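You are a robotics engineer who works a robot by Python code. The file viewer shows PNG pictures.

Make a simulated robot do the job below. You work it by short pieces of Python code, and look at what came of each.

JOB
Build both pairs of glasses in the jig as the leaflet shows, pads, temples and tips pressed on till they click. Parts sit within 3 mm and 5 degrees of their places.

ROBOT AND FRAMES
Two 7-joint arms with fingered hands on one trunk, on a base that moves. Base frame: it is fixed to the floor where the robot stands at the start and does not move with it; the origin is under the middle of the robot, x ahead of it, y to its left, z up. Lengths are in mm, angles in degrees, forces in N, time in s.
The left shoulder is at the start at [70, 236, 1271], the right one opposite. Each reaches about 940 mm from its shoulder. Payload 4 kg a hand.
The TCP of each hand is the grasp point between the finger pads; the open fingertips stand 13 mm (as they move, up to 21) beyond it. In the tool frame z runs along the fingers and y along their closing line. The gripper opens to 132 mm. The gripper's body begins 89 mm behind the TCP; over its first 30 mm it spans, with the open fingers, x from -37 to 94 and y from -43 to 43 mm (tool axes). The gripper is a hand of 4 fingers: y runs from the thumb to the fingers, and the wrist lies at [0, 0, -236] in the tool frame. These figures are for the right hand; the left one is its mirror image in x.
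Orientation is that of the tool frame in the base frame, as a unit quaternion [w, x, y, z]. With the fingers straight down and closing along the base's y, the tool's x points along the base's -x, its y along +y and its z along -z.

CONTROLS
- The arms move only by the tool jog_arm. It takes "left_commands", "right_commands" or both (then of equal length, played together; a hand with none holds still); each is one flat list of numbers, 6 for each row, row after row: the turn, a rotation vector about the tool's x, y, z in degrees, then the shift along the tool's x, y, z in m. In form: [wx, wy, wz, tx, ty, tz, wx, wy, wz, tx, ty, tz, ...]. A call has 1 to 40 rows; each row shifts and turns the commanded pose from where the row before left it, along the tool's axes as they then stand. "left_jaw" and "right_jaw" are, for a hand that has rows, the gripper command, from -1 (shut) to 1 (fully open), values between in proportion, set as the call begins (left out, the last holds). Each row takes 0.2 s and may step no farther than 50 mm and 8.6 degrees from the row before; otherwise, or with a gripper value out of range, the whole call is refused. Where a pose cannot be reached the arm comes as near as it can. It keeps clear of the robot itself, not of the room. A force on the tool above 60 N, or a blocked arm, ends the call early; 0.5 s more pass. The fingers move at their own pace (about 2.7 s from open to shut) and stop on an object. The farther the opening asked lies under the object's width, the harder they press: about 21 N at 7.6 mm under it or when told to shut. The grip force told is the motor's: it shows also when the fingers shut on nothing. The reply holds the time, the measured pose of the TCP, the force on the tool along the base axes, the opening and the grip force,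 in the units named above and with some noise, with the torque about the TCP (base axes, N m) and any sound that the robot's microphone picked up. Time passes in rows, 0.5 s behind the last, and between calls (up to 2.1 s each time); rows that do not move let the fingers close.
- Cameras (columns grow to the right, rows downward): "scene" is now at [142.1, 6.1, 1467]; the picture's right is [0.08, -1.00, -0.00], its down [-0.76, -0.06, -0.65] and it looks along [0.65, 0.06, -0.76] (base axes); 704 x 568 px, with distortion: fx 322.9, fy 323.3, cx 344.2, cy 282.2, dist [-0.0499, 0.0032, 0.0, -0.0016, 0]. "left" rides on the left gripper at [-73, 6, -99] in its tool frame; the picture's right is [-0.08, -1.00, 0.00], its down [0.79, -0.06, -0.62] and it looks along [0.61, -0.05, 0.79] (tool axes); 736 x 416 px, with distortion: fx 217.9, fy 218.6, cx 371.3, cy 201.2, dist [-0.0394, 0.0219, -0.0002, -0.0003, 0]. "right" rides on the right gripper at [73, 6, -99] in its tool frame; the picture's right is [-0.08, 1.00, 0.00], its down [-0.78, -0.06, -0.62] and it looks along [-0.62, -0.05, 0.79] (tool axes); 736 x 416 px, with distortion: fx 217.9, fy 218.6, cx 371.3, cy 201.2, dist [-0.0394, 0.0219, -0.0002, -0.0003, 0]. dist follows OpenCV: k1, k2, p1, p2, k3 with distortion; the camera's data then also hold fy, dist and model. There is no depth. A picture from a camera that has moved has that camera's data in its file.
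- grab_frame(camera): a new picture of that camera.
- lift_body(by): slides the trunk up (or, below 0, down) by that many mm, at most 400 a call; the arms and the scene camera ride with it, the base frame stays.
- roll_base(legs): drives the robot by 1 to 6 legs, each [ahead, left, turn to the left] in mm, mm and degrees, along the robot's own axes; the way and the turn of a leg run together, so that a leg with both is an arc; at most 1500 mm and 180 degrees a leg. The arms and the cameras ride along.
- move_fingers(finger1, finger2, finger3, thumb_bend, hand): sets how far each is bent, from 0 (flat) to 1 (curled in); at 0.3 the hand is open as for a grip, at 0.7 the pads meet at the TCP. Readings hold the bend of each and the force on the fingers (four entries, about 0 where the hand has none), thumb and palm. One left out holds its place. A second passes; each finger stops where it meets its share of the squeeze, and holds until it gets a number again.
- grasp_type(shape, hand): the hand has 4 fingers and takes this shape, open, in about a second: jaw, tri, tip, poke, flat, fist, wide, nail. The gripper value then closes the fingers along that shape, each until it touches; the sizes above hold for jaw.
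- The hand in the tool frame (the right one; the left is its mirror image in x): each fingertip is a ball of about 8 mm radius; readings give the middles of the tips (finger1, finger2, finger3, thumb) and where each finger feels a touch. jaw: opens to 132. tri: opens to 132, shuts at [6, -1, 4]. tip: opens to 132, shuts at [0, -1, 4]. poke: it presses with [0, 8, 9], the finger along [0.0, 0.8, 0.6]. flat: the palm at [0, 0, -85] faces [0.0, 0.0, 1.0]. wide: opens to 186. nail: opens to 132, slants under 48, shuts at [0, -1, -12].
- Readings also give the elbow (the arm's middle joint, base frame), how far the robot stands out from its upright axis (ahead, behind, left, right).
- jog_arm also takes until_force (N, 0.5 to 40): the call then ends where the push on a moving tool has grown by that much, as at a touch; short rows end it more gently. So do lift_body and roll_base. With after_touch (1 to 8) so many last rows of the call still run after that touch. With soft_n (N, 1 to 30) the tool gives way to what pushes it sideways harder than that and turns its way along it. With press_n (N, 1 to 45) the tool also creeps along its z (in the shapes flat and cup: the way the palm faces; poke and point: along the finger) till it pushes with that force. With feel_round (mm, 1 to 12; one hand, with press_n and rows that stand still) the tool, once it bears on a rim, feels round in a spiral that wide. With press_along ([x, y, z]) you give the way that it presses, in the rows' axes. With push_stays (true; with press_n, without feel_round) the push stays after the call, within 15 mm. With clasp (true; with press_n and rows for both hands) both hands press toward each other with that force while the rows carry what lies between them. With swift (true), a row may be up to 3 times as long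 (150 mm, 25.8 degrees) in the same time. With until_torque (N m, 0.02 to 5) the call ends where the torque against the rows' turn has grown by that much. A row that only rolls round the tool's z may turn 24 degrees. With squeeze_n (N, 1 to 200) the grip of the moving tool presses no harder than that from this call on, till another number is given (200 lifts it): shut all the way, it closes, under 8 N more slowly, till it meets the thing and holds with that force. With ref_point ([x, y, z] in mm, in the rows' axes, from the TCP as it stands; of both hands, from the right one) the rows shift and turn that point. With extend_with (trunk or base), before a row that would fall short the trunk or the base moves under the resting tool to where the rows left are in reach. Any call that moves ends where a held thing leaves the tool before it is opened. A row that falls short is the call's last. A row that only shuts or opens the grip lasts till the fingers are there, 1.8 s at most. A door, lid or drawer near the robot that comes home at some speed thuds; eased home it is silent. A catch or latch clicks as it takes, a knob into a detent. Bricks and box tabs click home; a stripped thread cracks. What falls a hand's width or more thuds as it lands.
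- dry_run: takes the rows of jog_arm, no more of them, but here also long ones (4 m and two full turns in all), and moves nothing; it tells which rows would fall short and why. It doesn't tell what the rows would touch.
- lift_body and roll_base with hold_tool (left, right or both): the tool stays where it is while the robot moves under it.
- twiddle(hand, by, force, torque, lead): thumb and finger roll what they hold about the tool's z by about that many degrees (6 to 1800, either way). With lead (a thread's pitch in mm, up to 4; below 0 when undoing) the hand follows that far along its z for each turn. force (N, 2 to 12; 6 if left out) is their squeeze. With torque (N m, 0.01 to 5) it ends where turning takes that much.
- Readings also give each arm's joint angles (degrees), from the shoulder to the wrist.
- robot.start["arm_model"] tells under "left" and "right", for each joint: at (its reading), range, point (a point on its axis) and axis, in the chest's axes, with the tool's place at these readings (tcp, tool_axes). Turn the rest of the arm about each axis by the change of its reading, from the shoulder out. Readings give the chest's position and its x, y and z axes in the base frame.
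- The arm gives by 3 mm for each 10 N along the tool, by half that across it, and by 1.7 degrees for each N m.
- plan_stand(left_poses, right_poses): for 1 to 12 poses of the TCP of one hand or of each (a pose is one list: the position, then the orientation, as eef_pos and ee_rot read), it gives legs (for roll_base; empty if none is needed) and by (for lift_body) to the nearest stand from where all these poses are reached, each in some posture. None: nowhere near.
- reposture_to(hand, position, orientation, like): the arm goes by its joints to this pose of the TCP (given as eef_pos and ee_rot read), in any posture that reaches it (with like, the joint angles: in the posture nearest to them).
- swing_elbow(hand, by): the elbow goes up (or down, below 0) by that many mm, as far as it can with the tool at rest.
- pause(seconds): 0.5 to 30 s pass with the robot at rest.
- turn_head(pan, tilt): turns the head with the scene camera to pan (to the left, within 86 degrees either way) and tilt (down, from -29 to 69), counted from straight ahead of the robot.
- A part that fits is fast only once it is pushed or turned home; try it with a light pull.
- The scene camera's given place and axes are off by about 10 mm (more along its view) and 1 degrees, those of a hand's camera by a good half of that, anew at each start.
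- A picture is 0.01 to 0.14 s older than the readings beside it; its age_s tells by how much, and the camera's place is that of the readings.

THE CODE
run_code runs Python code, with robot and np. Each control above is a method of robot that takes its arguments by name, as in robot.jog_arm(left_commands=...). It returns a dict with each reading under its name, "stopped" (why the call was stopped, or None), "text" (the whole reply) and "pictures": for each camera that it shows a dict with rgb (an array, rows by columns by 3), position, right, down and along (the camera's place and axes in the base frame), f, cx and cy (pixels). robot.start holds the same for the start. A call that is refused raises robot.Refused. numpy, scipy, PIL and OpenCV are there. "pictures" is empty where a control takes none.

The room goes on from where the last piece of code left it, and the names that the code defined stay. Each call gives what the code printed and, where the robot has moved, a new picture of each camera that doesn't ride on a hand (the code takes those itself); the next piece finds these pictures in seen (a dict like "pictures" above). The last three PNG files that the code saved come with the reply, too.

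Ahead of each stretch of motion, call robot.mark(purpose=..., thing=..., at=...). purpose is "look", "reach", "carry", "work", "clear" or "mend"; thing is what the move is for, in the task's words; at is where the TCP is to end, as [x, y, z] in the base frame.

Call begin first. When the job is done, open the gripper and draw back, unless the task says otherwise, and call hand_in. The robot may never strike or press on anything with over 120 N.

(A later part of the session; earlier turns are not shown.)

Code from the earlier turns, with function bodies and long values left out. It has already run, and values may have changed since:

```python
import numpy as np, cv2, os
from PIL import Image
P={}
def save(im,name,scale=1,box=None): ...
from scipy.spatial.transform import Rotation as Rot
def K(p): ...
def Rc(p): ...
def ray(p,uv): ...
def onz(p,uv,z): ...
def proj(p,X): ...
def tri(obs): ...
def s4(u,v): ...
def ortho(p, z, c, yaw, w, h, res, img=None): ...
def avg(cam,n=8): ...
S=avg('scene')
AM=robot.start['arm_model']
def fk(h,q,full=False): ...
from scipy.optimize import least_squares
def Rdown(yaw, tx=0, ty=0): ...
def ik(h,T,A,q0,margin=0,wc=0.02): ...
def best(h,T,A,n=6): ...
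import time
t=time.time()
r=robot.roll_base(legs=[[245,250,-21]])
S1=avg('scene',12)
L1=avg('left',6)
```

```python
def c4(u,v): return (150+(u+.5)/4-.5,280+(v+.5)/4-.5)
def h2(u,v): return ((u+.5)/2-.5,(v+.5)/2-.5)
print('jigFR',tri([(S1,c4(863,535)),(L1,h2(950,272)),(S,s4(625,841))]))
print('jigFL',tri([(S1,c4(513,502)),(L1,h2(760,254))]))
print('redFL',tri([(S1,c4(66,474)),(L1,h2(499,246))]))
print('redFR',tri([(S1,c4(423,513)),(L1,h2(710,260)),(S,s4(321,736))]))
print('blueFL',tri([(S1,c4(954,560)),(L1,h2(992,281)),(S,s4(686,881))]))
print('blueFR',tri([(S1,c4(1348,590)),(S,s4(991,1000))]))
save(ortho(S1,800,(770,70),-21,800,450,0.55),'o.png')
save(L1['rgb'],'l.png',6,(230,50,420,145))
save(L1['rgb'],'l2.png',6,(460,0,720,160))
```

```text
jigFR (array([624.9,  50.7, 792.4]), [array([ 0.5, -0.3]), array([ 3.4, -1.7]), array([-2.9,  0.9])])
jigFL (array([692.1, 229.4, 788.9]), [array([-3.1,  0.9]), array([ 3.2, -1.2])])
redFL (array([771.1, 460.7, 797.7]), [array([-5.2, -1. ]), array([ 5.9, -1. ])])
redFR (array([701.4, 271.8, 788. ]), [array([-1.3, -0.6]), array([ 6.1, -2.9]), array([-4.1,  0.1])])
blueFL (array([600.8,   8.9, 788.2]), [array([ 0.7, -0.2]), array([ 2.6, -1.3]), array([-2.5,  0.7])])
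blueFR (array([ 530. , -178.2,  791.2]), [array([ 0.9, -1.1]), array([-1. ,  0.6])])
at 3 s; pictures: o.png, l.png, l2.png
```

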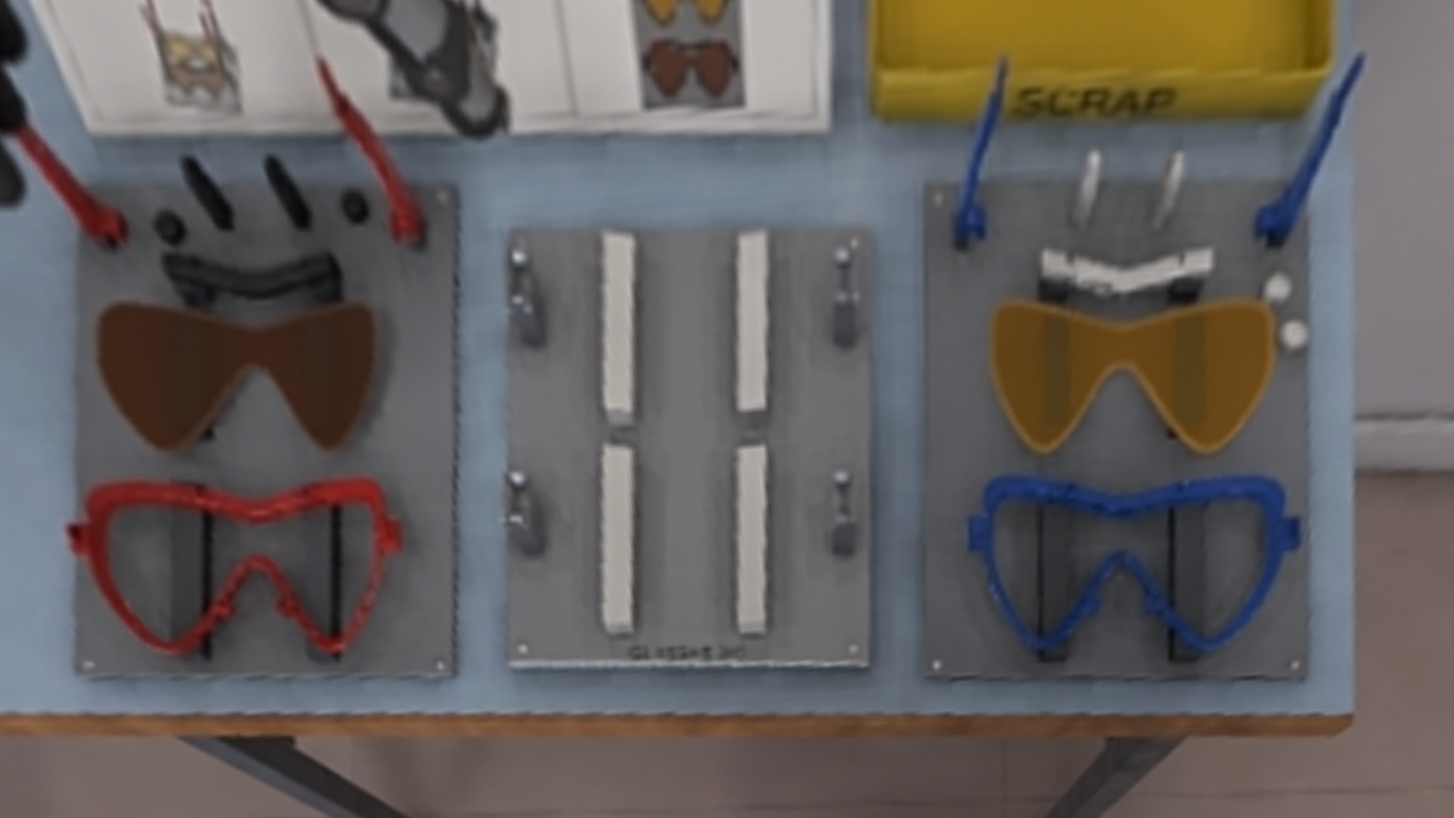

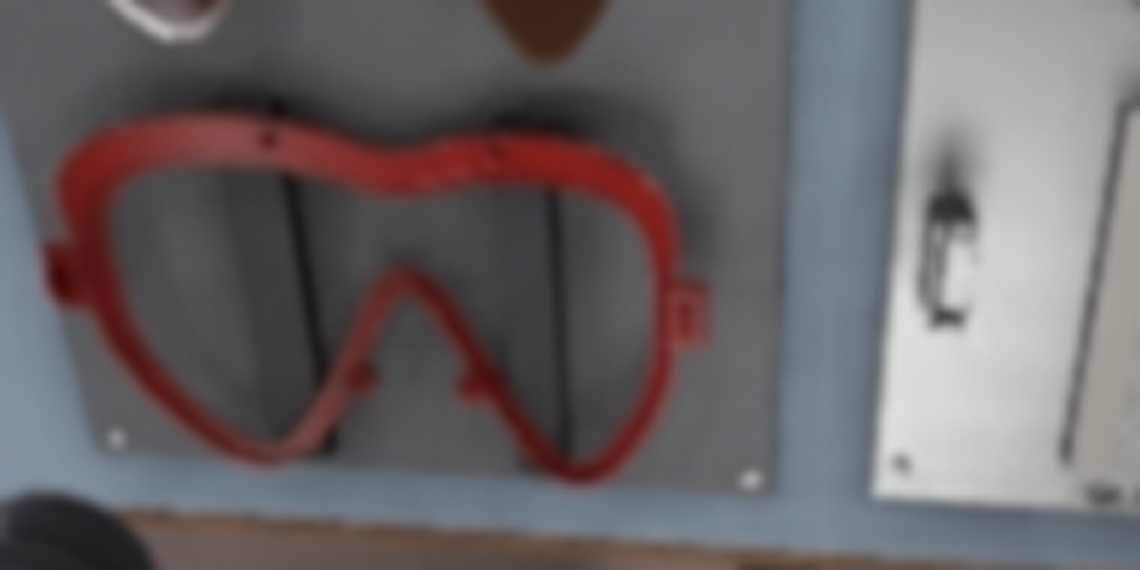

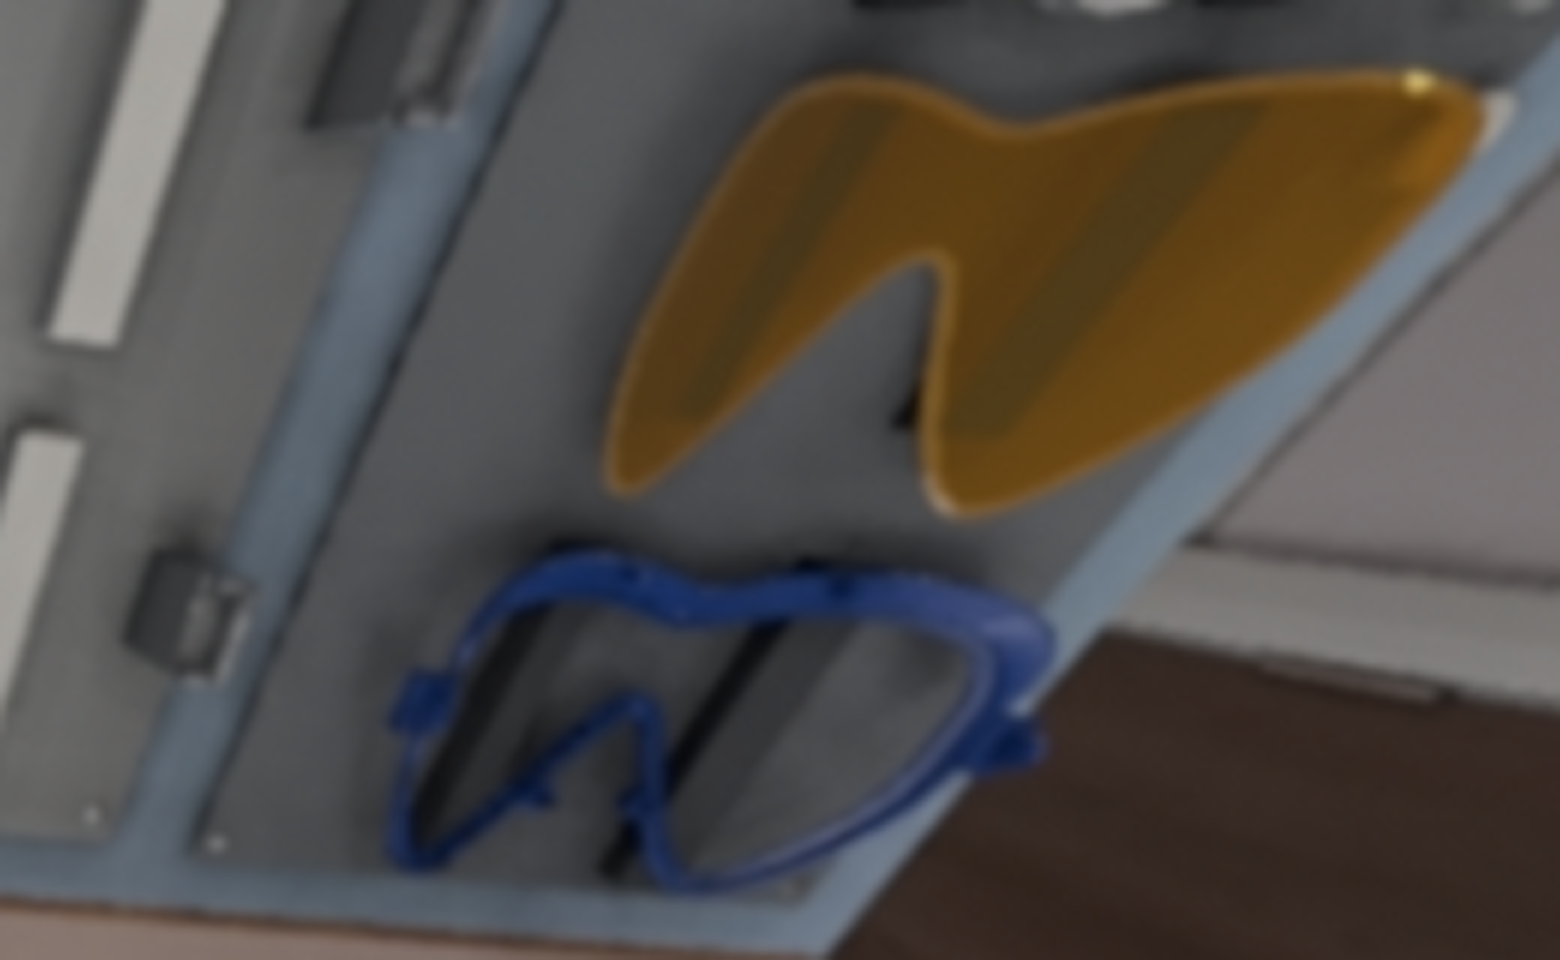

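```python
YAW=-20.8; W0=np.array([752.,93,0]); RW=Rot.from_euler('z',YAW,degrees=True).as_matrix()
def w2b(p): return W0+RW@np.array(p,float)
def b2w(p): return RW.T@(np.array(p,float)-W0)
def q2R(q): return Rot.from_quat([q[1],q[2],q[3],q[0]]).as_matrix()
def R2q(R):
    x,y,z,w=Rot.from_matrix(R).as_quat(); return [float(w),float(x),float(y),float(z)]
last=r
CH=np.array(r['chest position']);CA=np.array(r['chest axes'])
print(CA, b2w(CH))
CA=CA.T  # columns = axes
_ax={h:np.array([np.array(a)/np.linalg.norm(a) for a in AM[h]['axis']]) for h in AM}
_pt={h:np.array(AM[h]['point']) for h in AM}
def rod(a,t):
    Kx=np.array([[0,-a[2],a[1]],[a[2],0,-a[0]],[-a[1],a[0],0]]);return np.eye(3)+np.sin(t)*Kx+(1-np.cos(t))*Kx@Kx
def fk(h,q,full=False):
    m=AM[h]; R=np.eye(3); t=np.zeros(3); pts=[];axs=[]
    for i in range(7):
        a=_ax[h][i];p=_pt[h][i]
        pts.append(R@p+t);axs.append(R@a)
        Ri=rod(a,np.radians(q[i]-m['at'][i])); t=t+R@(p-Ri@p); R=R@Ri
    T=R@np.array(m['tcp'])+t; A=R@np.array(m['tool_axes']).T
    return (T,A,np.array(pts),np.array(axs)) if full else (T,A)
def ikc(h,T,A,q0,it=120):
    rg=np.array(AM[h]['range']);mid=rg.mean(1);half=(rg[:,1]-rg[:,0])/2;q=np.array(q0,float)
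    for k in range(it):
        t,a,p,ax=fk(h,q,True)
        e=np.r_[T-t,cv2.Rodrigues(A@a.T)[0].ravel()*200]
        J=np.vstack([np.cross(ax,t-p).T,ax.T*200])*np.pi/180
        Ji=J.T@np.linalg.inv(J@J.T+1e-3*np.eye(6))
        g=-((q-mid)/half)**7*8*(k<it-10)
        dq=Ji@e+(np.eye(7)-Ji@J)@g
        dq*=min(1,15/np.abs(dq).max())
        q=np.clip(q+dq,rg[:,0],rg[:,1])
    return q,np.linalg.norm(e),np.min(np.minimum(q-rg[:,0],rg[:,1]-q))
def ikw(h,p,R,q0,dz=0):
    return ikc(h,CA.T@(w2b(p)-CH-[0,0,dz]),CA.T@RW@R,q0)
for dz in [0,80]:
  print('dz',dz)
  for h,s in [('right',1),('left',-1)]:
    for p in [(-60,-240,815),(110,-320,900),(110,-160,900),(60,0,830),(-60,0,830),(60,85,900),(60,85,990),(-60,85,990),(-60,-85,990),(-60,-300,1030)]:
        p=(p[0],p[1]*s,p[2])
        q,e,m=ikw(h,p,Rdown(90),[95,20,-110,90,-70,10,0],dz)
        print(h,p,np.round(q),round(e,1),round(m))
```

```text
[[ 0.9 -0.4 -0. ]
 [ 0.4  0.9  0. ]
 [ 0.  -0.   1. ]] [-469.6  -67.3 1270.2]
dz 0
right (-60, -240, 815) [  86.   38. -113.  115.  -68.  -14.  -15.] 0.0 16
right (110, -320, 900) [  99.   36. -116.   85.  -70.    9.  -41.] 0.0 14
right (110, -160, 900) [  99.   15. -116.   80.  -68.   12.  -25.] 0.0 16
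right (60, 0, 830) [  87.   -6. -112.   66.  -69.    6.  -16.] 0.0 15
right (-60, 0, 830) [  90.   -2. -113.   94.  -67.   -2.    6.] 0.0 17
right (60, 85, 900) [  95.  -21. -115.   53.  -71.   20.  -14.] 0.0 2
right (60, 85, 990) [ 109.  -20. -117.   60.  -69.   32.   -8.] 0.0 3
right (-60, 85, 990) [ 114.  -14. -109.   89.  -65.   23.   15.] 0.0 9
right (-60, -85, 990) [ 116.   13. -113.  117.  -64.   16.   13.] 0.0 20
right (-60, -300, 1030) [ 127.   49. -121.  130.  -74.   17.  -13.] 0.0 10
left (-60, 240, 815) [  82.   60. -108.  115.  -69.  -14.  -37.] 0.0 15
left (110, 320, 900) [  98.   47. -116.   78.  -72.    9.  -59.] 0.0 12
left (110, 160, 900) [  99.   32. -116.   85.  -70.    9.  -38.] 0.0 14
left (60, 0, 830) [  89.   15. -113.   85.  -67.    1.  -20.] 0.0 17
left (-60, 0, 830) [  90.   19. -115.  110.  -67.   -8.   -1.] 0.0 17
left (60, -85, 900) [  99.    2. -115.   81.  -67.   13.  -11.] 0.0 17
left (60, -85, 990) [ 112.    3. -116.   86.  -66.   24.   -7.] 0.0 18
left (-60, -85, 990) [ 116.    6. -112.  112.  -63.   17.   14.] 0.0 21
left (-60, 85, 990) [ 117.   35. -116.  127.  -69.   12.   -1.] 0.0 15
left (-60, 300, 1030) [ 134.   68. -128.  124.  -84.   14.  -39.] 0.0 0
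dz 80
right (-60, -240, 815) [  70.   38. -107.  105.  -66.  -22.  -25.] 0.0 18
right (110, -320, 900) [  86.   35. -110.   78.  -68.    2.  -46.] 0.0 16
right (110, -160, 900) [  87.   14. -112.   72.  -68.    4.  -31.] 0.0 16
right (60, 0, 830) [  74.   -8. -106.   52.  -69.   -4.  -28.] 0.0 15
right (-60, 0, 830) [  76.   -2. -111.   83.  -68.  -12.   -4.] 0.0 16
right (60, 85, 900) [  82.  -23. -112.   39.  -72.   10.  -24.] 10.3 0
right (60, 85, 990) [  97.  -21. -115.   54.  -71.   21.  -13.] 0.0 2
right (-60, 85, 990) [ 101.  -15. -111.   85.  -67.   12.   11.] 0.0 8
right (-60, -85, 990) [ 104.   12. -115.  113.  -65.    4.    9.] 0.0 19
right (-60, -300, 1030) [ 112.   50. -119.  128.  -72.    4.  -15.] 0.0 12
left (-60, 240, 815) [ 65.  57. -99. 105. -63. -21. -46.] 0.0 21
left (110, 320, 900) [  85.   46. -108.   71.  -68.    3.  -64.] 0.0 16
left (110, 160, 900) [  86.   31. -110.   78.  -68.    2.  -43.] 0.0 16
left (60, 0, 830) [  76.   13. -108.   74.  -66.   -7.  -29.] 0.0 18
left (-60, 0, 830) [  76.   19. -112.  100.  -66.  -17.  -10.] 0.0 18
left (60, -85, 900) [  87.    1. -112.   73.  -68.    3.  -17.] 0.0 16
left (60, -85, 990) [ 101.    2. -115.   82.  -67.   14.  -10.] 0.0 17
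left (-60, -85, 990) [ 104.    5. -114.  108.  -65.    6.   11.] 0.0 19
left (-60, 85, 990) [ 104.   34. -116.  123.  -68.   -1.   -4.] 0.0 16
code10:33: RuntimeWarning: divide by zero encountered in scalar divide
  dq*=min(1,15/np.abs(dq).max())
left (-60, 300, 1030) [ 114.   70. -120.  122.  -79.    3.  -40.] 0.0 5
at 3 s; pictures: none, as the robot has not moved
```

```python
r=robot.roll_base(legs=[[18,48,0]])
print(r['stopped'],r['robot x, y, heading'],r['chest position'])
last=r
CH=np.array(r['chest position']);CA=np.array(r['chest axes']).T
print(b2w(CH))
for h in ['left','right']: print(b2w(r[h+'_eef_pos']))
S2=avg('scene',10)
rs=[robot.grab_frame(camera='left')['pictures']['left'] for i in range(6)]
print(np.array([q['position'] for q in rs]),np.array([q['along'] for q in rs])*1000)
```

```text
None [318.4, 237.4, -20.6] [321.8, 238.6, 1270.2]
[-453.9  -16.7 1270.2]
[ -14.3  184.3 1115.1]
[  48.2 -574.2 1068.9]
[[ 874.6  251.  1211.7]
 [ 874.6  251.  1211.7]
 [ 874.6  251.  1211.7]
 [ 874.6  251.  1211.7]
 [ 874.6  251.  1211.7]
 [ 874.6  251.  1211.7]] [[-594.9  172.3 -785.1]
 [-594.9  172.3 -785.1]
 [-594.9  172.3 -785.1]
 [-594.9  172.3 -785.1]
 [-594.9  172.3 -785.1]
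 [-594.9  172.3 -785.1]]
at 4 s; pictures: scene
```

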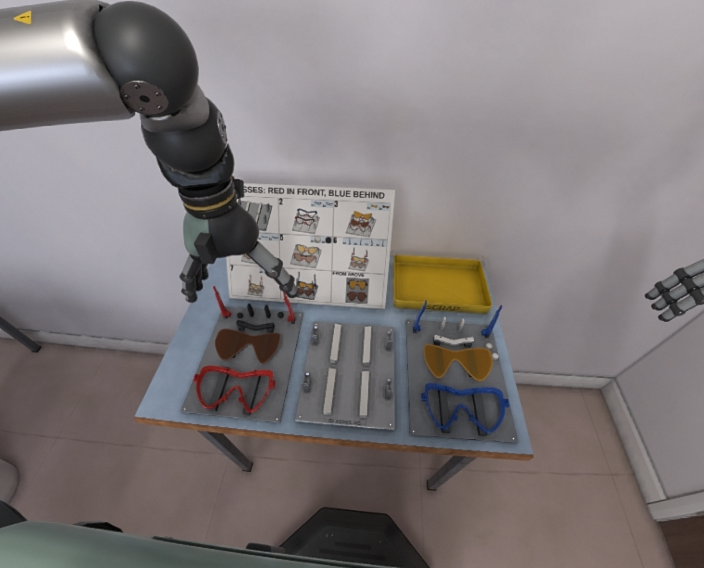

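```python
import pickle
VIEWS={}
CMD={h:(b2w(last[h+'_eef_pos']),RW.T@q2R(last[h+'_ee_rot'])) for h in ['left','right']}
def pose(h,r=None):
    r=r or last
    return b2w(r[h+'_eef_pos']),RW.T@q2R(r[h+'_ee_rot'])
def ypr(R):
    # yaw, and tilts about tool x,y
    M=np.diag([-1.,1,-1]); e=Rot.from_matrix(R@M).as_euler('ZXY',degrees=True); return np.array([e[0],-e[1],e[2]])
def rep(r,hs=('left','right')):
    global last
    last=r
    print('t',r['clock'],'stopped',r['stopped'],[ (k,r[k]) for k in r if 'sound' in k or 'heard' in k])
    for h in hs:
        p,R=pose(h,r)
        print(' ',h,'W',p,'ypr',ypr(R),'F',RW.T@np.array(r[h+'_contact_force']),'w',r[h+'_grip_width'],'g',r[h+'_grip_force'],'q',np.round(r[h+'_joint angles']))
    known=('clock','left_','right_','trunk','robot x','stands','chest','head')
    for l in r['text'].split('\n'):
        if not l.startswith(known): print('  >>',l)
def snap(cam,name,n=5):
    p=avg(cam,n)
    p=dict(p); p['position']=b2w(p['position'])
    for k in ['right','down','along']: p[k]=RW.T@p[k]
    p['cam']=cam
    if cam!='scene':
        p['tcp']=pose(cam); p['tips']=last[cam+'_fingertips']
    VIEWS[name]=p; return p
def mark(purpose,thing,p): robot.mark(purpose=purpose,thing=thing,at=[float(round(x,1)) for x in w2b(p)])
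snap('scene','S2',10); snap('left','L0')
tp=np.array([-70,-280,1000.]);tR=Rdown(15)
q,e,m=ikw('right',tp,tR,[95,20,-110,90,-70,10,0]);print(q,e,m)
mark('reach','the blue frame',tp)
r=robot.reposture_to(hand='right',position=w2b(tp).tolist(),orientation=R2q(RW@tR),like=q.tolist())
CMD['right']=(tp,tR)
rep(r)
p=snap('right','R0'); save(p['rgb'],'r.png',2)
```

```text
[ 123.4   56.6 -121.2  134.4  -75.7   10.9   59.4] 2.8421709430404007e-13 8.300547777354225
t 11.2 stopped None []
  left W [ -15.4  181.8 1114.1] ypr [ 0.1 -0.1  0. ] F [ 0.2  0.5 -0.4] w 131.8 g 0.1 q [ 128.   43. -108.  121.  -84.   28. -104.]
  right W [ -70.3 -279.5  999.6] ypr [14.7 -0.1  0.1] F [ 0.5  0.9 -0.3] w 131.9 g 0.1 q [ 121.   57. -117.  135.  -78.   11.   60.]
at 11 s; pictures: scene, r.png
```

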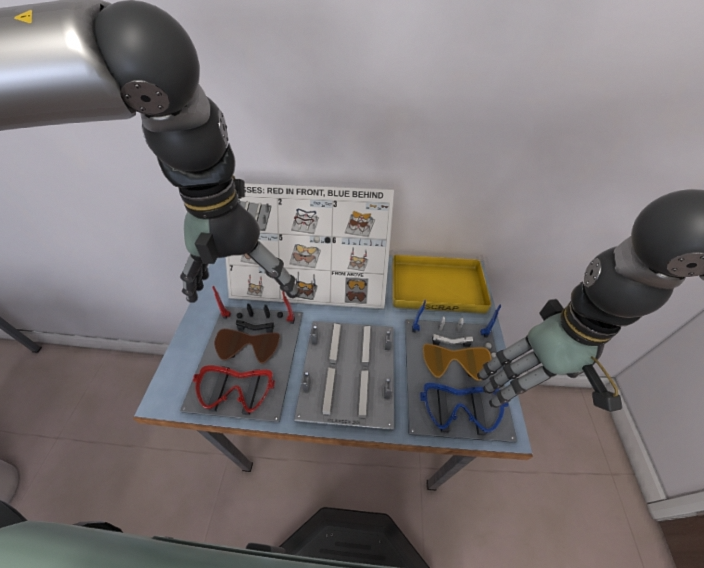

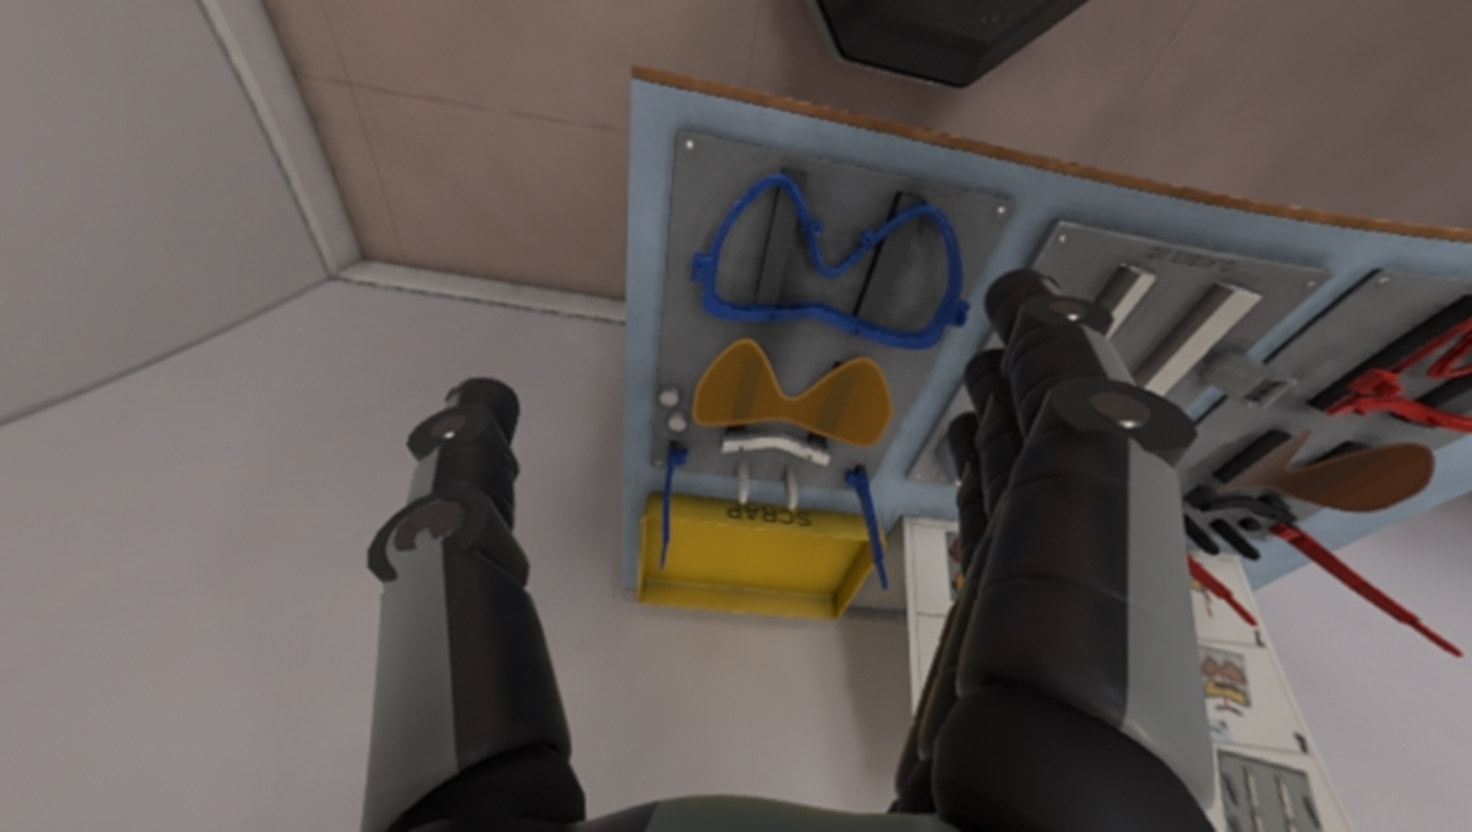

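```python
from scipy.spatial.transform import Slerp
from scipy.interpolate import PchipInterpolator
def path_poses(start,wps,n=None,vmax=40.,wmax=7.5):
    # wps: list of (p,R); smooth path with eased ends
    ps=[start[0]]+[np.array(w[0],float) for w in wps]; Rs=[start[1]]+[w[1] for w in wps]
    d=[max(np.linalg.norm(ps[i+1]-ps[i])/vmax,np.degrees(Rot.from_matrix(Rs[i].T@Rs[i+1]).magnitude())/wmax,1e-3) for i in range(len(ps)-1)]
    s=np.r_[0,np.cumsum(d)]
    if n is None: n=int(np.ceil(s[-1]+(2 if s[-1]>1 else 1 if s[-1]>.15 else 0)))
    u=np.ones(n)
    if n>=4: u[0]=u[-1]=.35;u[1]=u[-2]=.75
    elif n==3: u[0]=u[-1]=.6
    u=np.clip(np.cumsum(u)/u.sum()*s[-1],0,s[-1])
    Pp=PchipInterpolator(s,np.array(ps))(u) if len(ps)>2 else np.array([ps[0]+(ps[1]-ps[0])*x/s[-1] for x in u])
    RR=Slerp(s,Rot.from_matrix(Rs))(u).as_matrix()
    return list(zip(Pp,RR))
def to_rows(start,poses):
    p,R=start;rows=[]
    for q,Q in poses:
        rows.append(np.r_[Rot.from_matrix(R.T@Q).as_rotvec(degrees=True),R.T@(q-p)/1000]);p,R=q,Q
    return np.array(rows)
def okrows(rows): return np.linalg.norm(rows[:,:3],axis=1).max()<8.5 and np.linalg.norm(rows[:,3:],axis=1).max()<0.0495
def go(left=None,right=None,n=None,hold=0,vmax=40.,dry=False,quiet=False,**kw):
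    tg={h:w for h,w in [('left',left),('right',right)] if w is not None}
    tg={h:([w] if isinstance(w,tuple) else w) for h,w in tg.items()}
    N=n or max(len(path_poses(CMD[h],w,vmax=vmax)) for h,w in tg.items())
    while True:
        rows={h:to_rows(CMD[h],path_poses(CMD[h],w,N,vmax=vmax)) for h,w in tg.items()}
        if all(okrows(x) for x in rows.values()): break
        N+=1
    args={h+'_commands':np.vstack([x,np.zeros((hold,6))]).ravel().tolist() for h,x in rows.items()}
    if dry:
        r=robot.dry_run(**args); print(r['text']); return r
    r=robot.jog_arm(**args,**kw)
    for h,w in tg.items():
        CMD[h]=(np.array(w[-1][0],float),w[-1][1]) if r['stopped'] is None and 'press_n' not in kw else pose(h,r)
    rep(r,tuple(tg)); return r
mark('reach','the blue and the red frame',(-65,-255,900))
r=go(left=((-40,235,960),Rdown(40)),right=((-65,-255,900),Rdown(45)))
p=snap('right','R1'); save(p['rgb'],'r.png',2)
p=snap('left','L1'); save(p['rgb'],'l.png',2)
for k,p in VIEWS.items():
    if 'tcp' in p:
        t,R=p['tcp'];print(k,R.T@(p['position']-t),(Rc(p)@R).ravel()*1000)
```

```text
t 13.9 stopped None []
  left W [-43.8 234.  959.4] ypr [39.8 -0.2  0.2] F [0.6 0.2 0.5] w 131.8 g 0.1 q [ 119.   51. -126.  129.  -69.    6.  -67.]
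  right W [ -65.  -255.2  899.4] ypr [44.7  0.2  0.2] F [-0.1  0.3  0.1] w 131.9 g 0.0 q [ 108.   49. -124.  130.  -67.   -4.   32.]
  >> left joints allow a turn about the tool's z of: [100.0, -240.0]
  >> right joints allow a turn about the tool's z of: [140.0, -200.0]
L0 [-72.6   7.  -96.8] [ -79.4 -996.8   -2.1  784.1  -61.1 -617.6  615.5  -50.7  786.5]
R0 [ 73.7   6.7 -99.5] [ -76.7  997.1    0.1 -785.   -60.3 -616.6 -614.7  -47.4  787.3]
R1 [ 74.    8.1 -98. ] [ -78.7  996.9   -2.6 -784.3  -63.6 -617.1 -615.3  -46.5  786.9]
L1 [-75.3   6.  -98.8] [ -79.5 -996.8    0.9  784.1  -63.1 -617.5  615.6  -48.4  786.6]
at 14 s; pictures: scene, r.png, l.png
```

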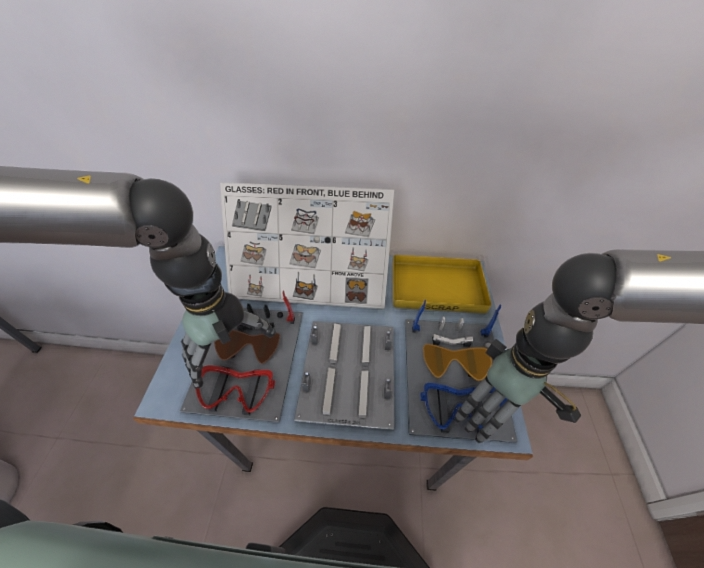

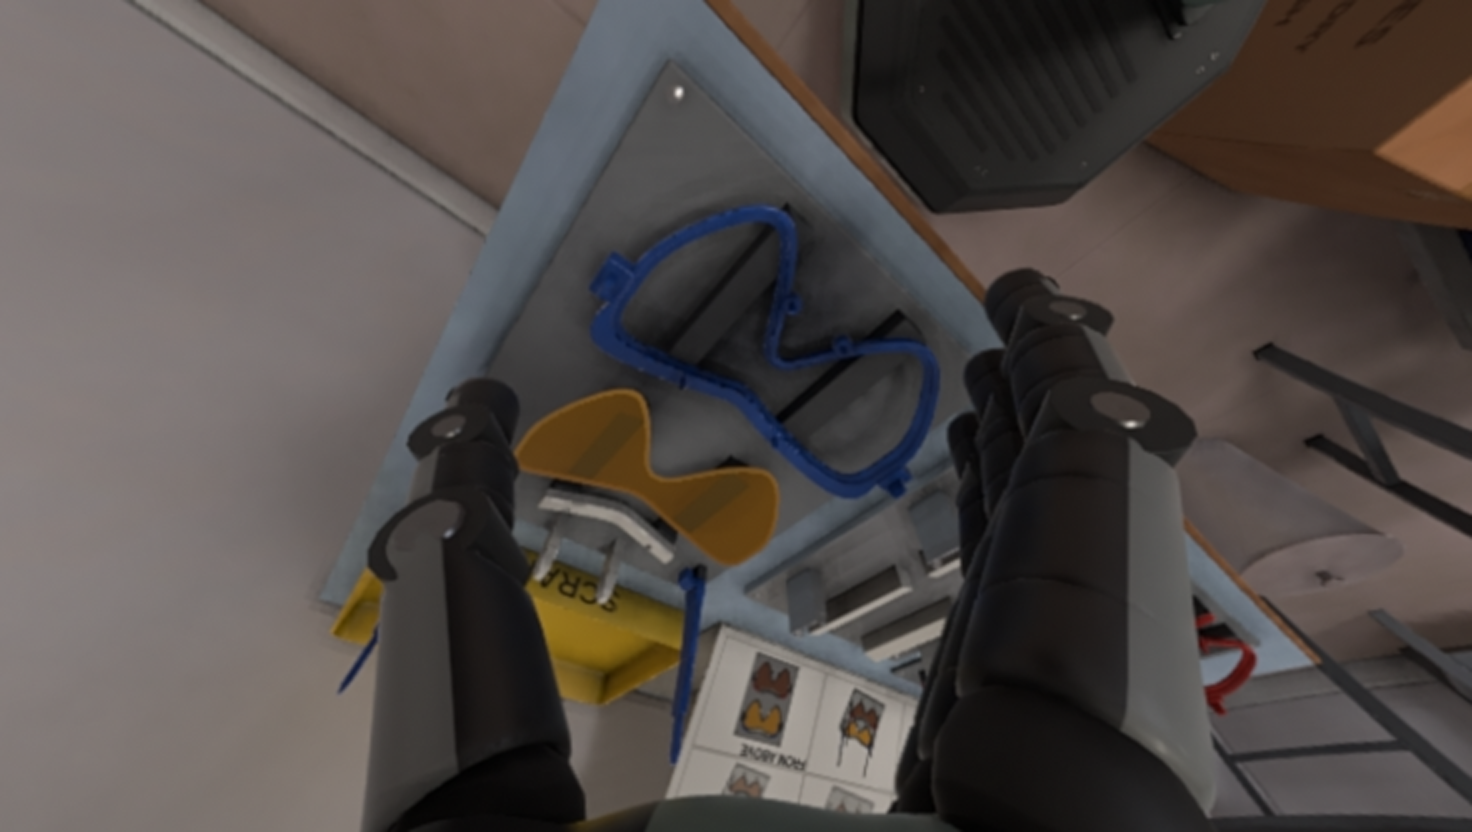

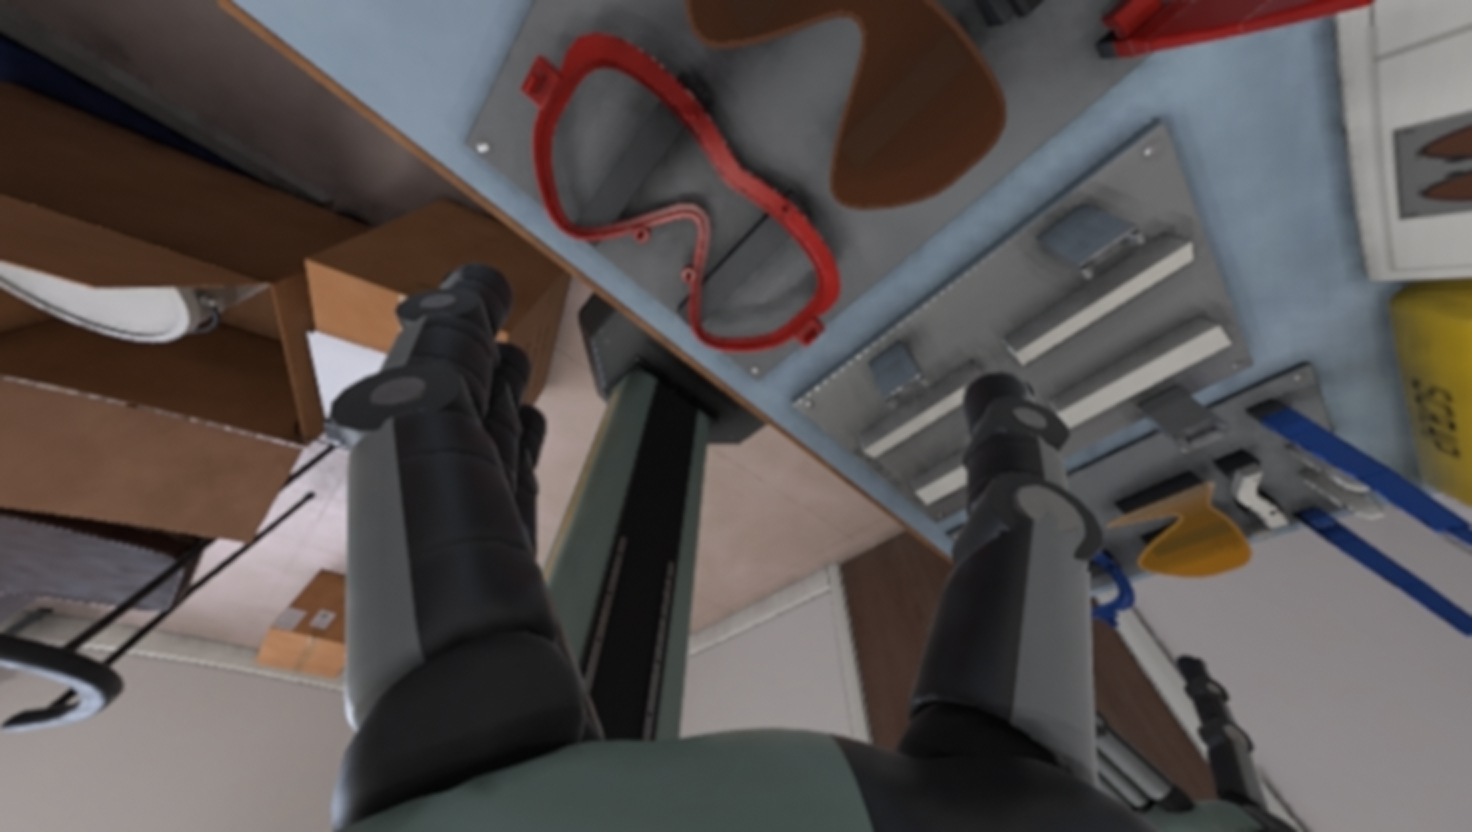

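```python
def crop(p,box,s,name,gamma=0.7,grid=True):
    im=(p['rgb'] if isinstance(p,dict) else p)
    im=im[box[1]:box[3],box[0]:box[2]].astype(np.float32)/255
    im=cv2.resize(im,None,fx=s,fy=s,interpolation=cv2.INTER_CUBIC)
    im=(np.clip(im,0,1)**gamma*255).astype(np.uint8).copy()
    if grid:
        st=10 if s>=5 else 20
        for u in range((box[0]//st+1)*st,box[2],st):
            x=int((u-box[0]+.5)*s);cv2.line(im,(x,0),(x,8),(255,255,0),1);cv2.putText(im,str(u),(x-12,20),0,.38,(255,255,0),1)
        for v in range((box[1]//st+1)*st,box[3],st):
            y=int((v-box[1]+.5)*s);cv2.line(im,(0,y),(8,y),(255,255,0),1);cv2.putText(im,str(v),(10,y+4),0,.38,(255,255,0),1)
    if name: Image.fromarray(im).save(name)
    return im
crop(VIEWS['R1'],(285,90,485,260),7,'a.png',0.6)
crop(VIEWS['L1'],(250,5,430,185),7,'b.png')
crop(VIEWS['L1'],(390,50,650,260),6,'c.png')
for k,cm in [('R0',(np.array([-70,-280,1000.]),Rdown(15))),('R1',CMD['right'])]:
    p=VIEWS[k];t,R=cm;print(k,R.T@(p['position']-t),(Rc(p)@R).ravel()*1000)
for h,p in [('left',P['left']),('right',P['right'])]:
    t=np.array(robot.start[h+'_eef_pos']);R=q2R(robot.start[h+'_ee_rot']);print(h,R.T@(p['position']-t),(Rc(p)@R).ravel()*1000)
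print(robot.grab_frame(camera='left')['text'])
```

```text
R0 [ 73.7   7.5 -99.3] [ -81.5  996.7   -1.6 -786.   -65.2 -614.8 -612.8  -48.8  788.7]
R1 [ 73.8   8.7 -97.6] [ -83.9  996.5    1.1 -785.7  -65.5 -615.1 -612.9  -52.5  788.4]
left [-73.4   7.  -99.2] [ -75.4 -997.1   -1.9  785.5  -58.2 -616.1  614.2  -48.   787.7]
right [ 72.5   7.5 -98.5] [ -76.7  997.1    1.7 -784.6  -59.3 -617.1 -615.2  -48.7  786.9]
taken
at 14 s; pictures: a.png, b.png, c.png
```

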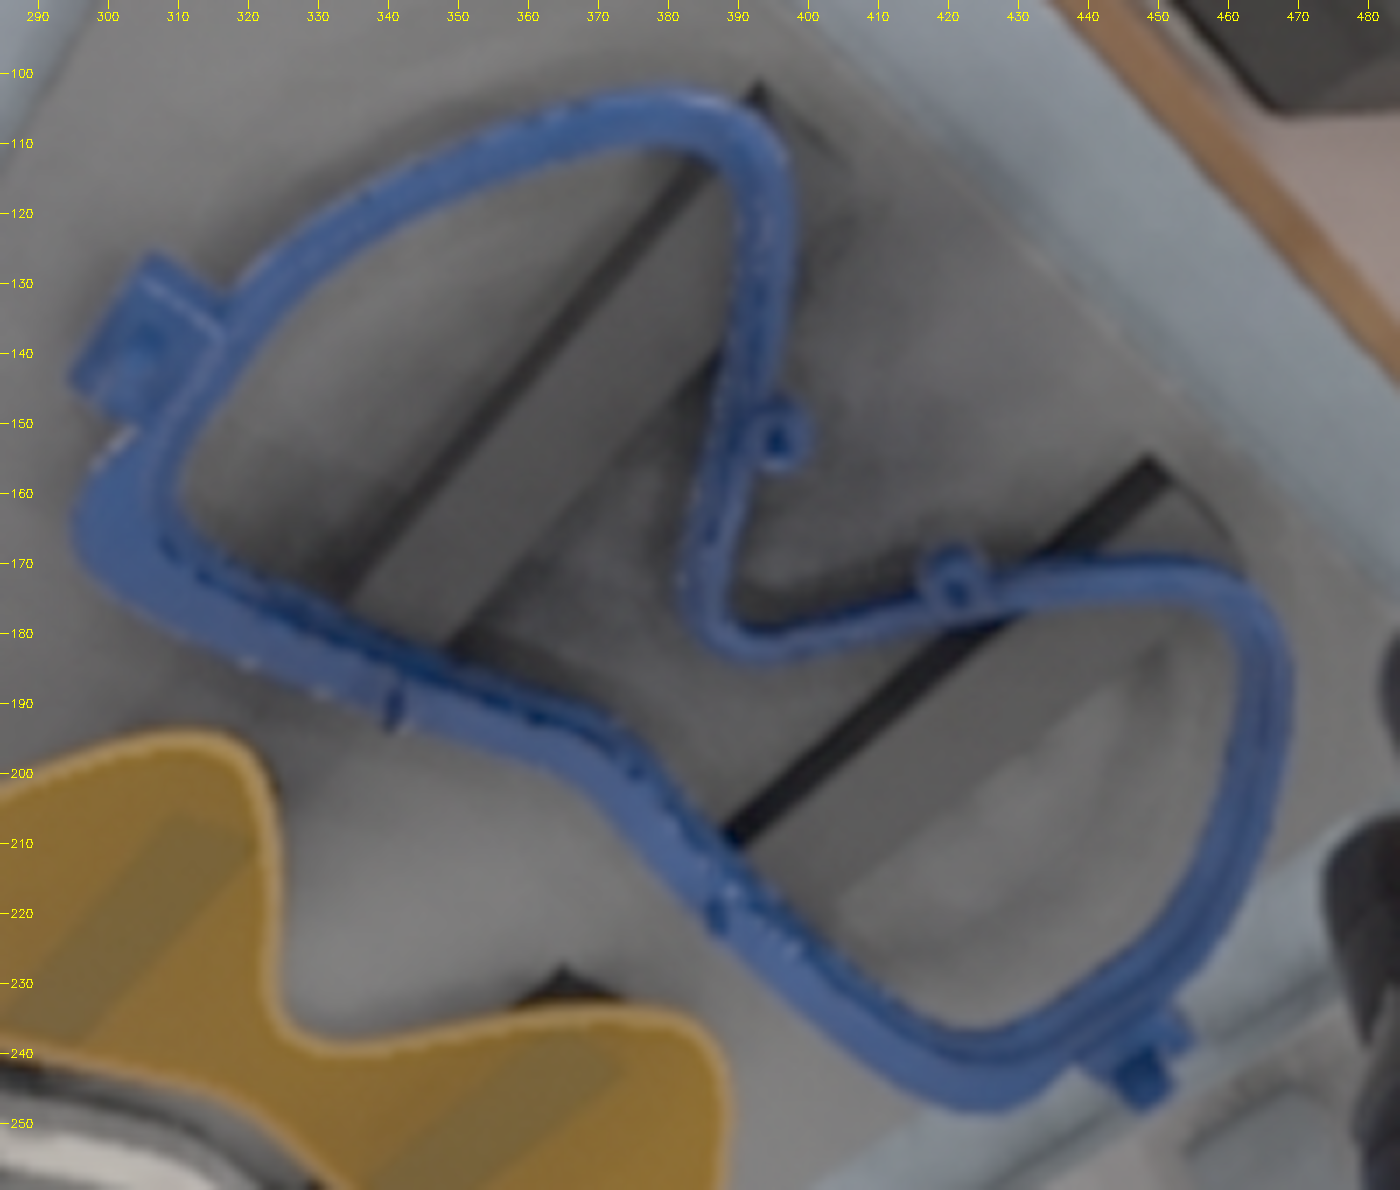

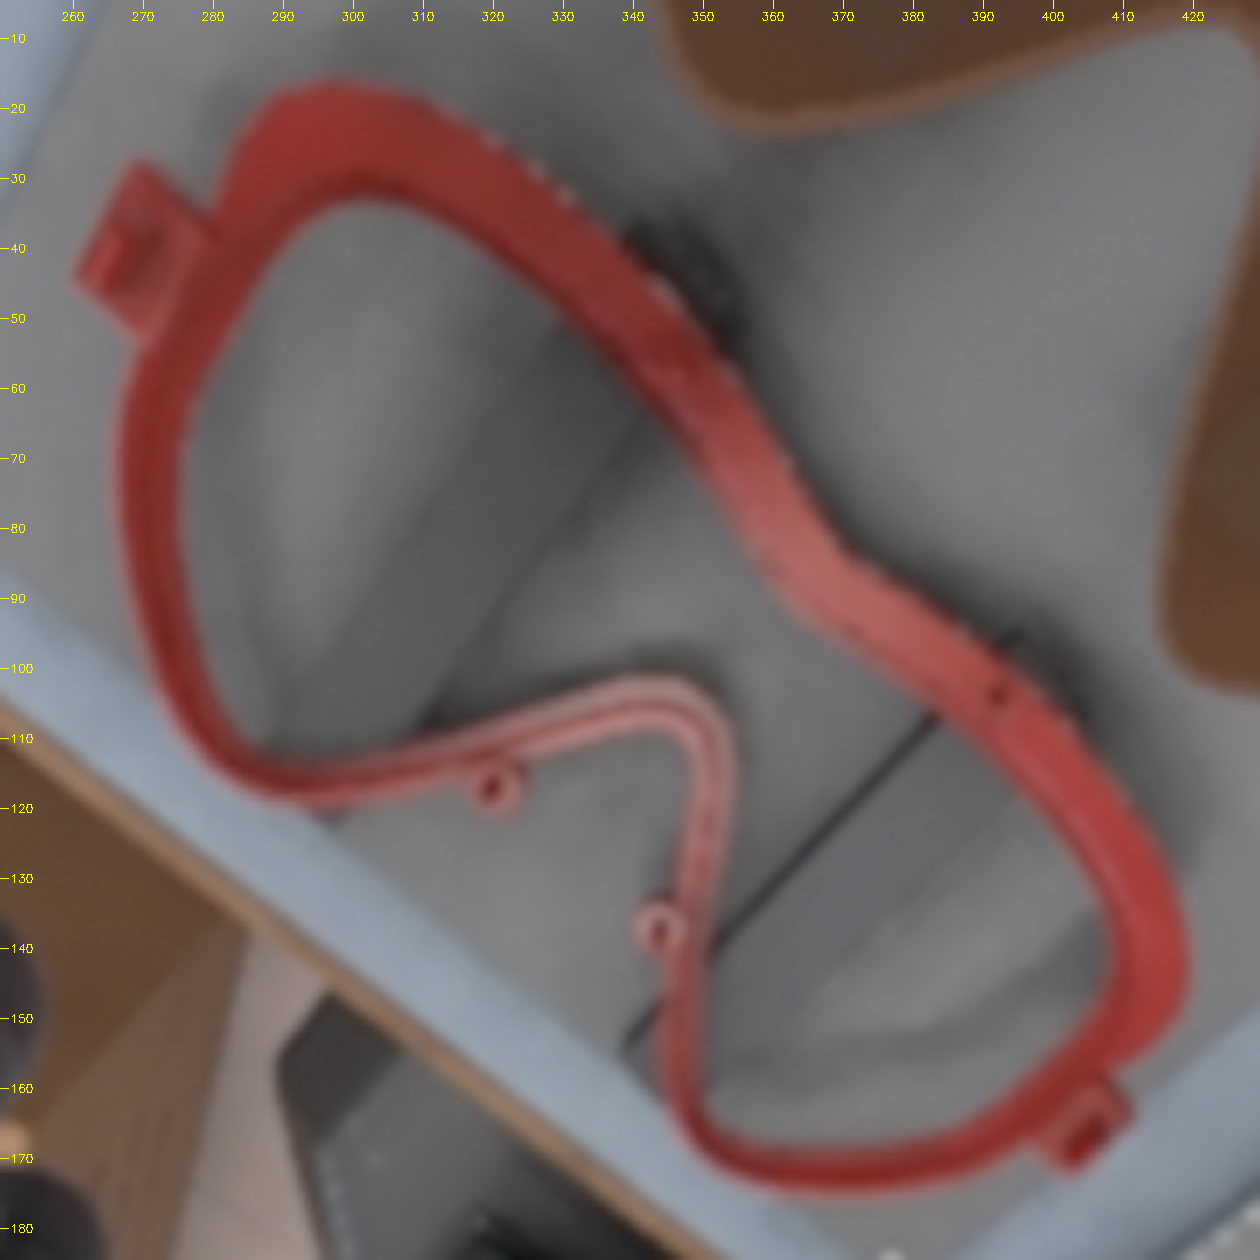

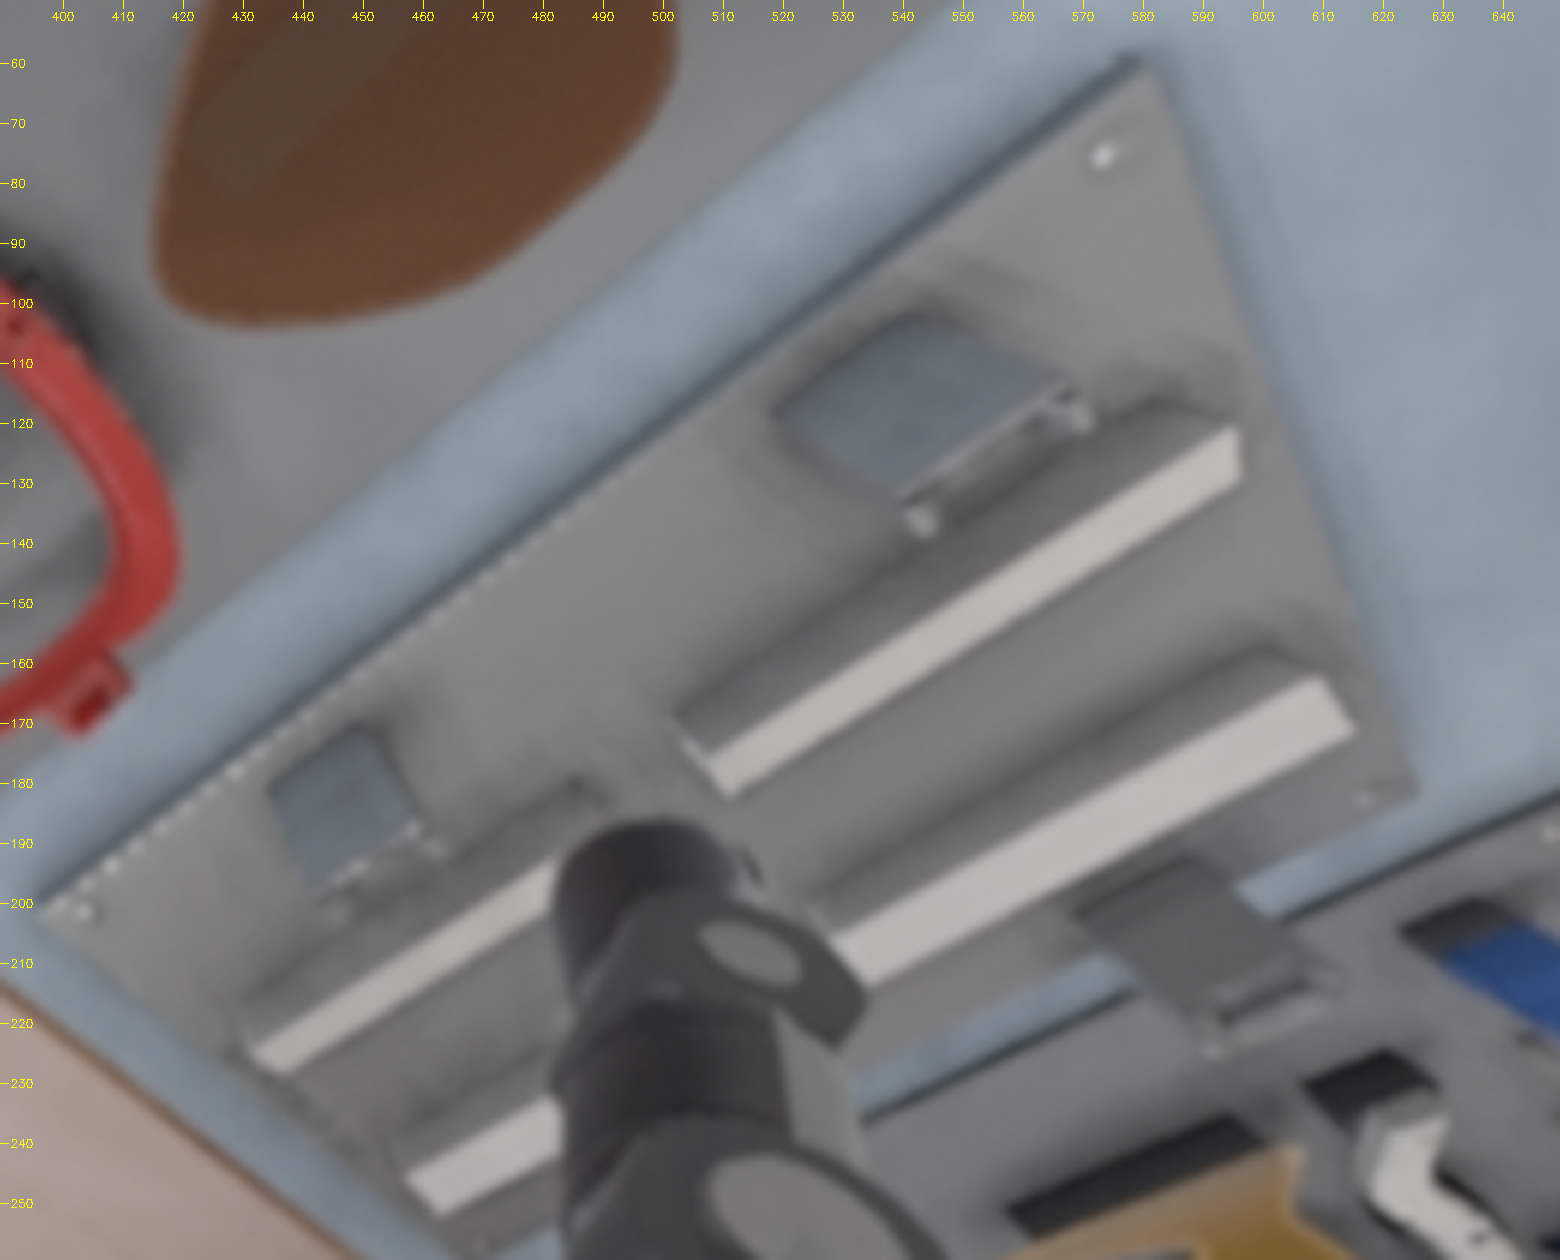

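```python
for cam,k in [('right','R1'),('left','L1'),('scene','S2')]:
    p=snap(cam,k+'b')
    print(k,VIEWS[k]['position'],p['position'],(Rc(p)-Rc(VIEWS[k])).ravel()*1000)
    a=cv2.cvtColor(p['rgb'],cv2.COLOR_RGB2GRAY).astype(np.float32);b=cv2.cvtColor(VIEWS[k]['rgb'],cv2.COLOR_RGB2GRAY).astype(np.float32)
    sl=(slice(20,170),slice(260,460)) if cam!='scene' else (slice(300,440),slice(290,400))
    print(cv2.phaseCorrelate(a[sl].copy(),b[sl].copy(),cv2.createHanningWindow(a[sl].shape[::-1],cv2.CV_32F)))
print(seen.keys(), b2w(seen['scene']['position']))
r=robot.dry_run(right_commands=[0,0,0,0,0,0.01]); print(r)
```

```text
R1 [-123.3 -301.   997.6] [-123.3 -301.   997.6] [0. 0. 0. 0. 0. 0. 0. 0. 0.]
((0.03246351527879199, 0.0253052388477073), 0.9501708913167318)
L1 [  10.7  286.9 1057.9] [  10.7  286.9 1057.9] [0. 0. 0. 0. 0. 0. 0. 0. 0.]
((-0.00026010562635292445, 0.011844614898180339), 0.8716582916259765)
S2 [-314.3   -8.4 1466.8] [-315.5  -10.4 1466.8] [-0.8 -0.1 -1.1  0.4  1.3 -0.6  0.6  0.4  0.5]
((0.6298715506203934, 0.23284178218209206), 0.937822668199186)
dict_keys(['scene']) [-315.5  -10.4 1466.8]
{'stopped': None, 'text': 'every row is in reach\nright fingertips at the last pose, as now bent (base frame): [[549.0, -64.0, 885.0], [570.0, -55.0, 885.0], [591.0, -45.0, 885.0], [631.0, -191.0, 886.0]]', 'every row is in reach': '', 'right fingertips at the last pose, as now bent (base frame)': [[549.0, -64.0, 885.0], [570.0, -55.0, 885.0], [591.0, -45.0, 885.0], [631.0, -191.0, 886.0]], 'pictures': {}}
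at 14 s; pictures: scene
```

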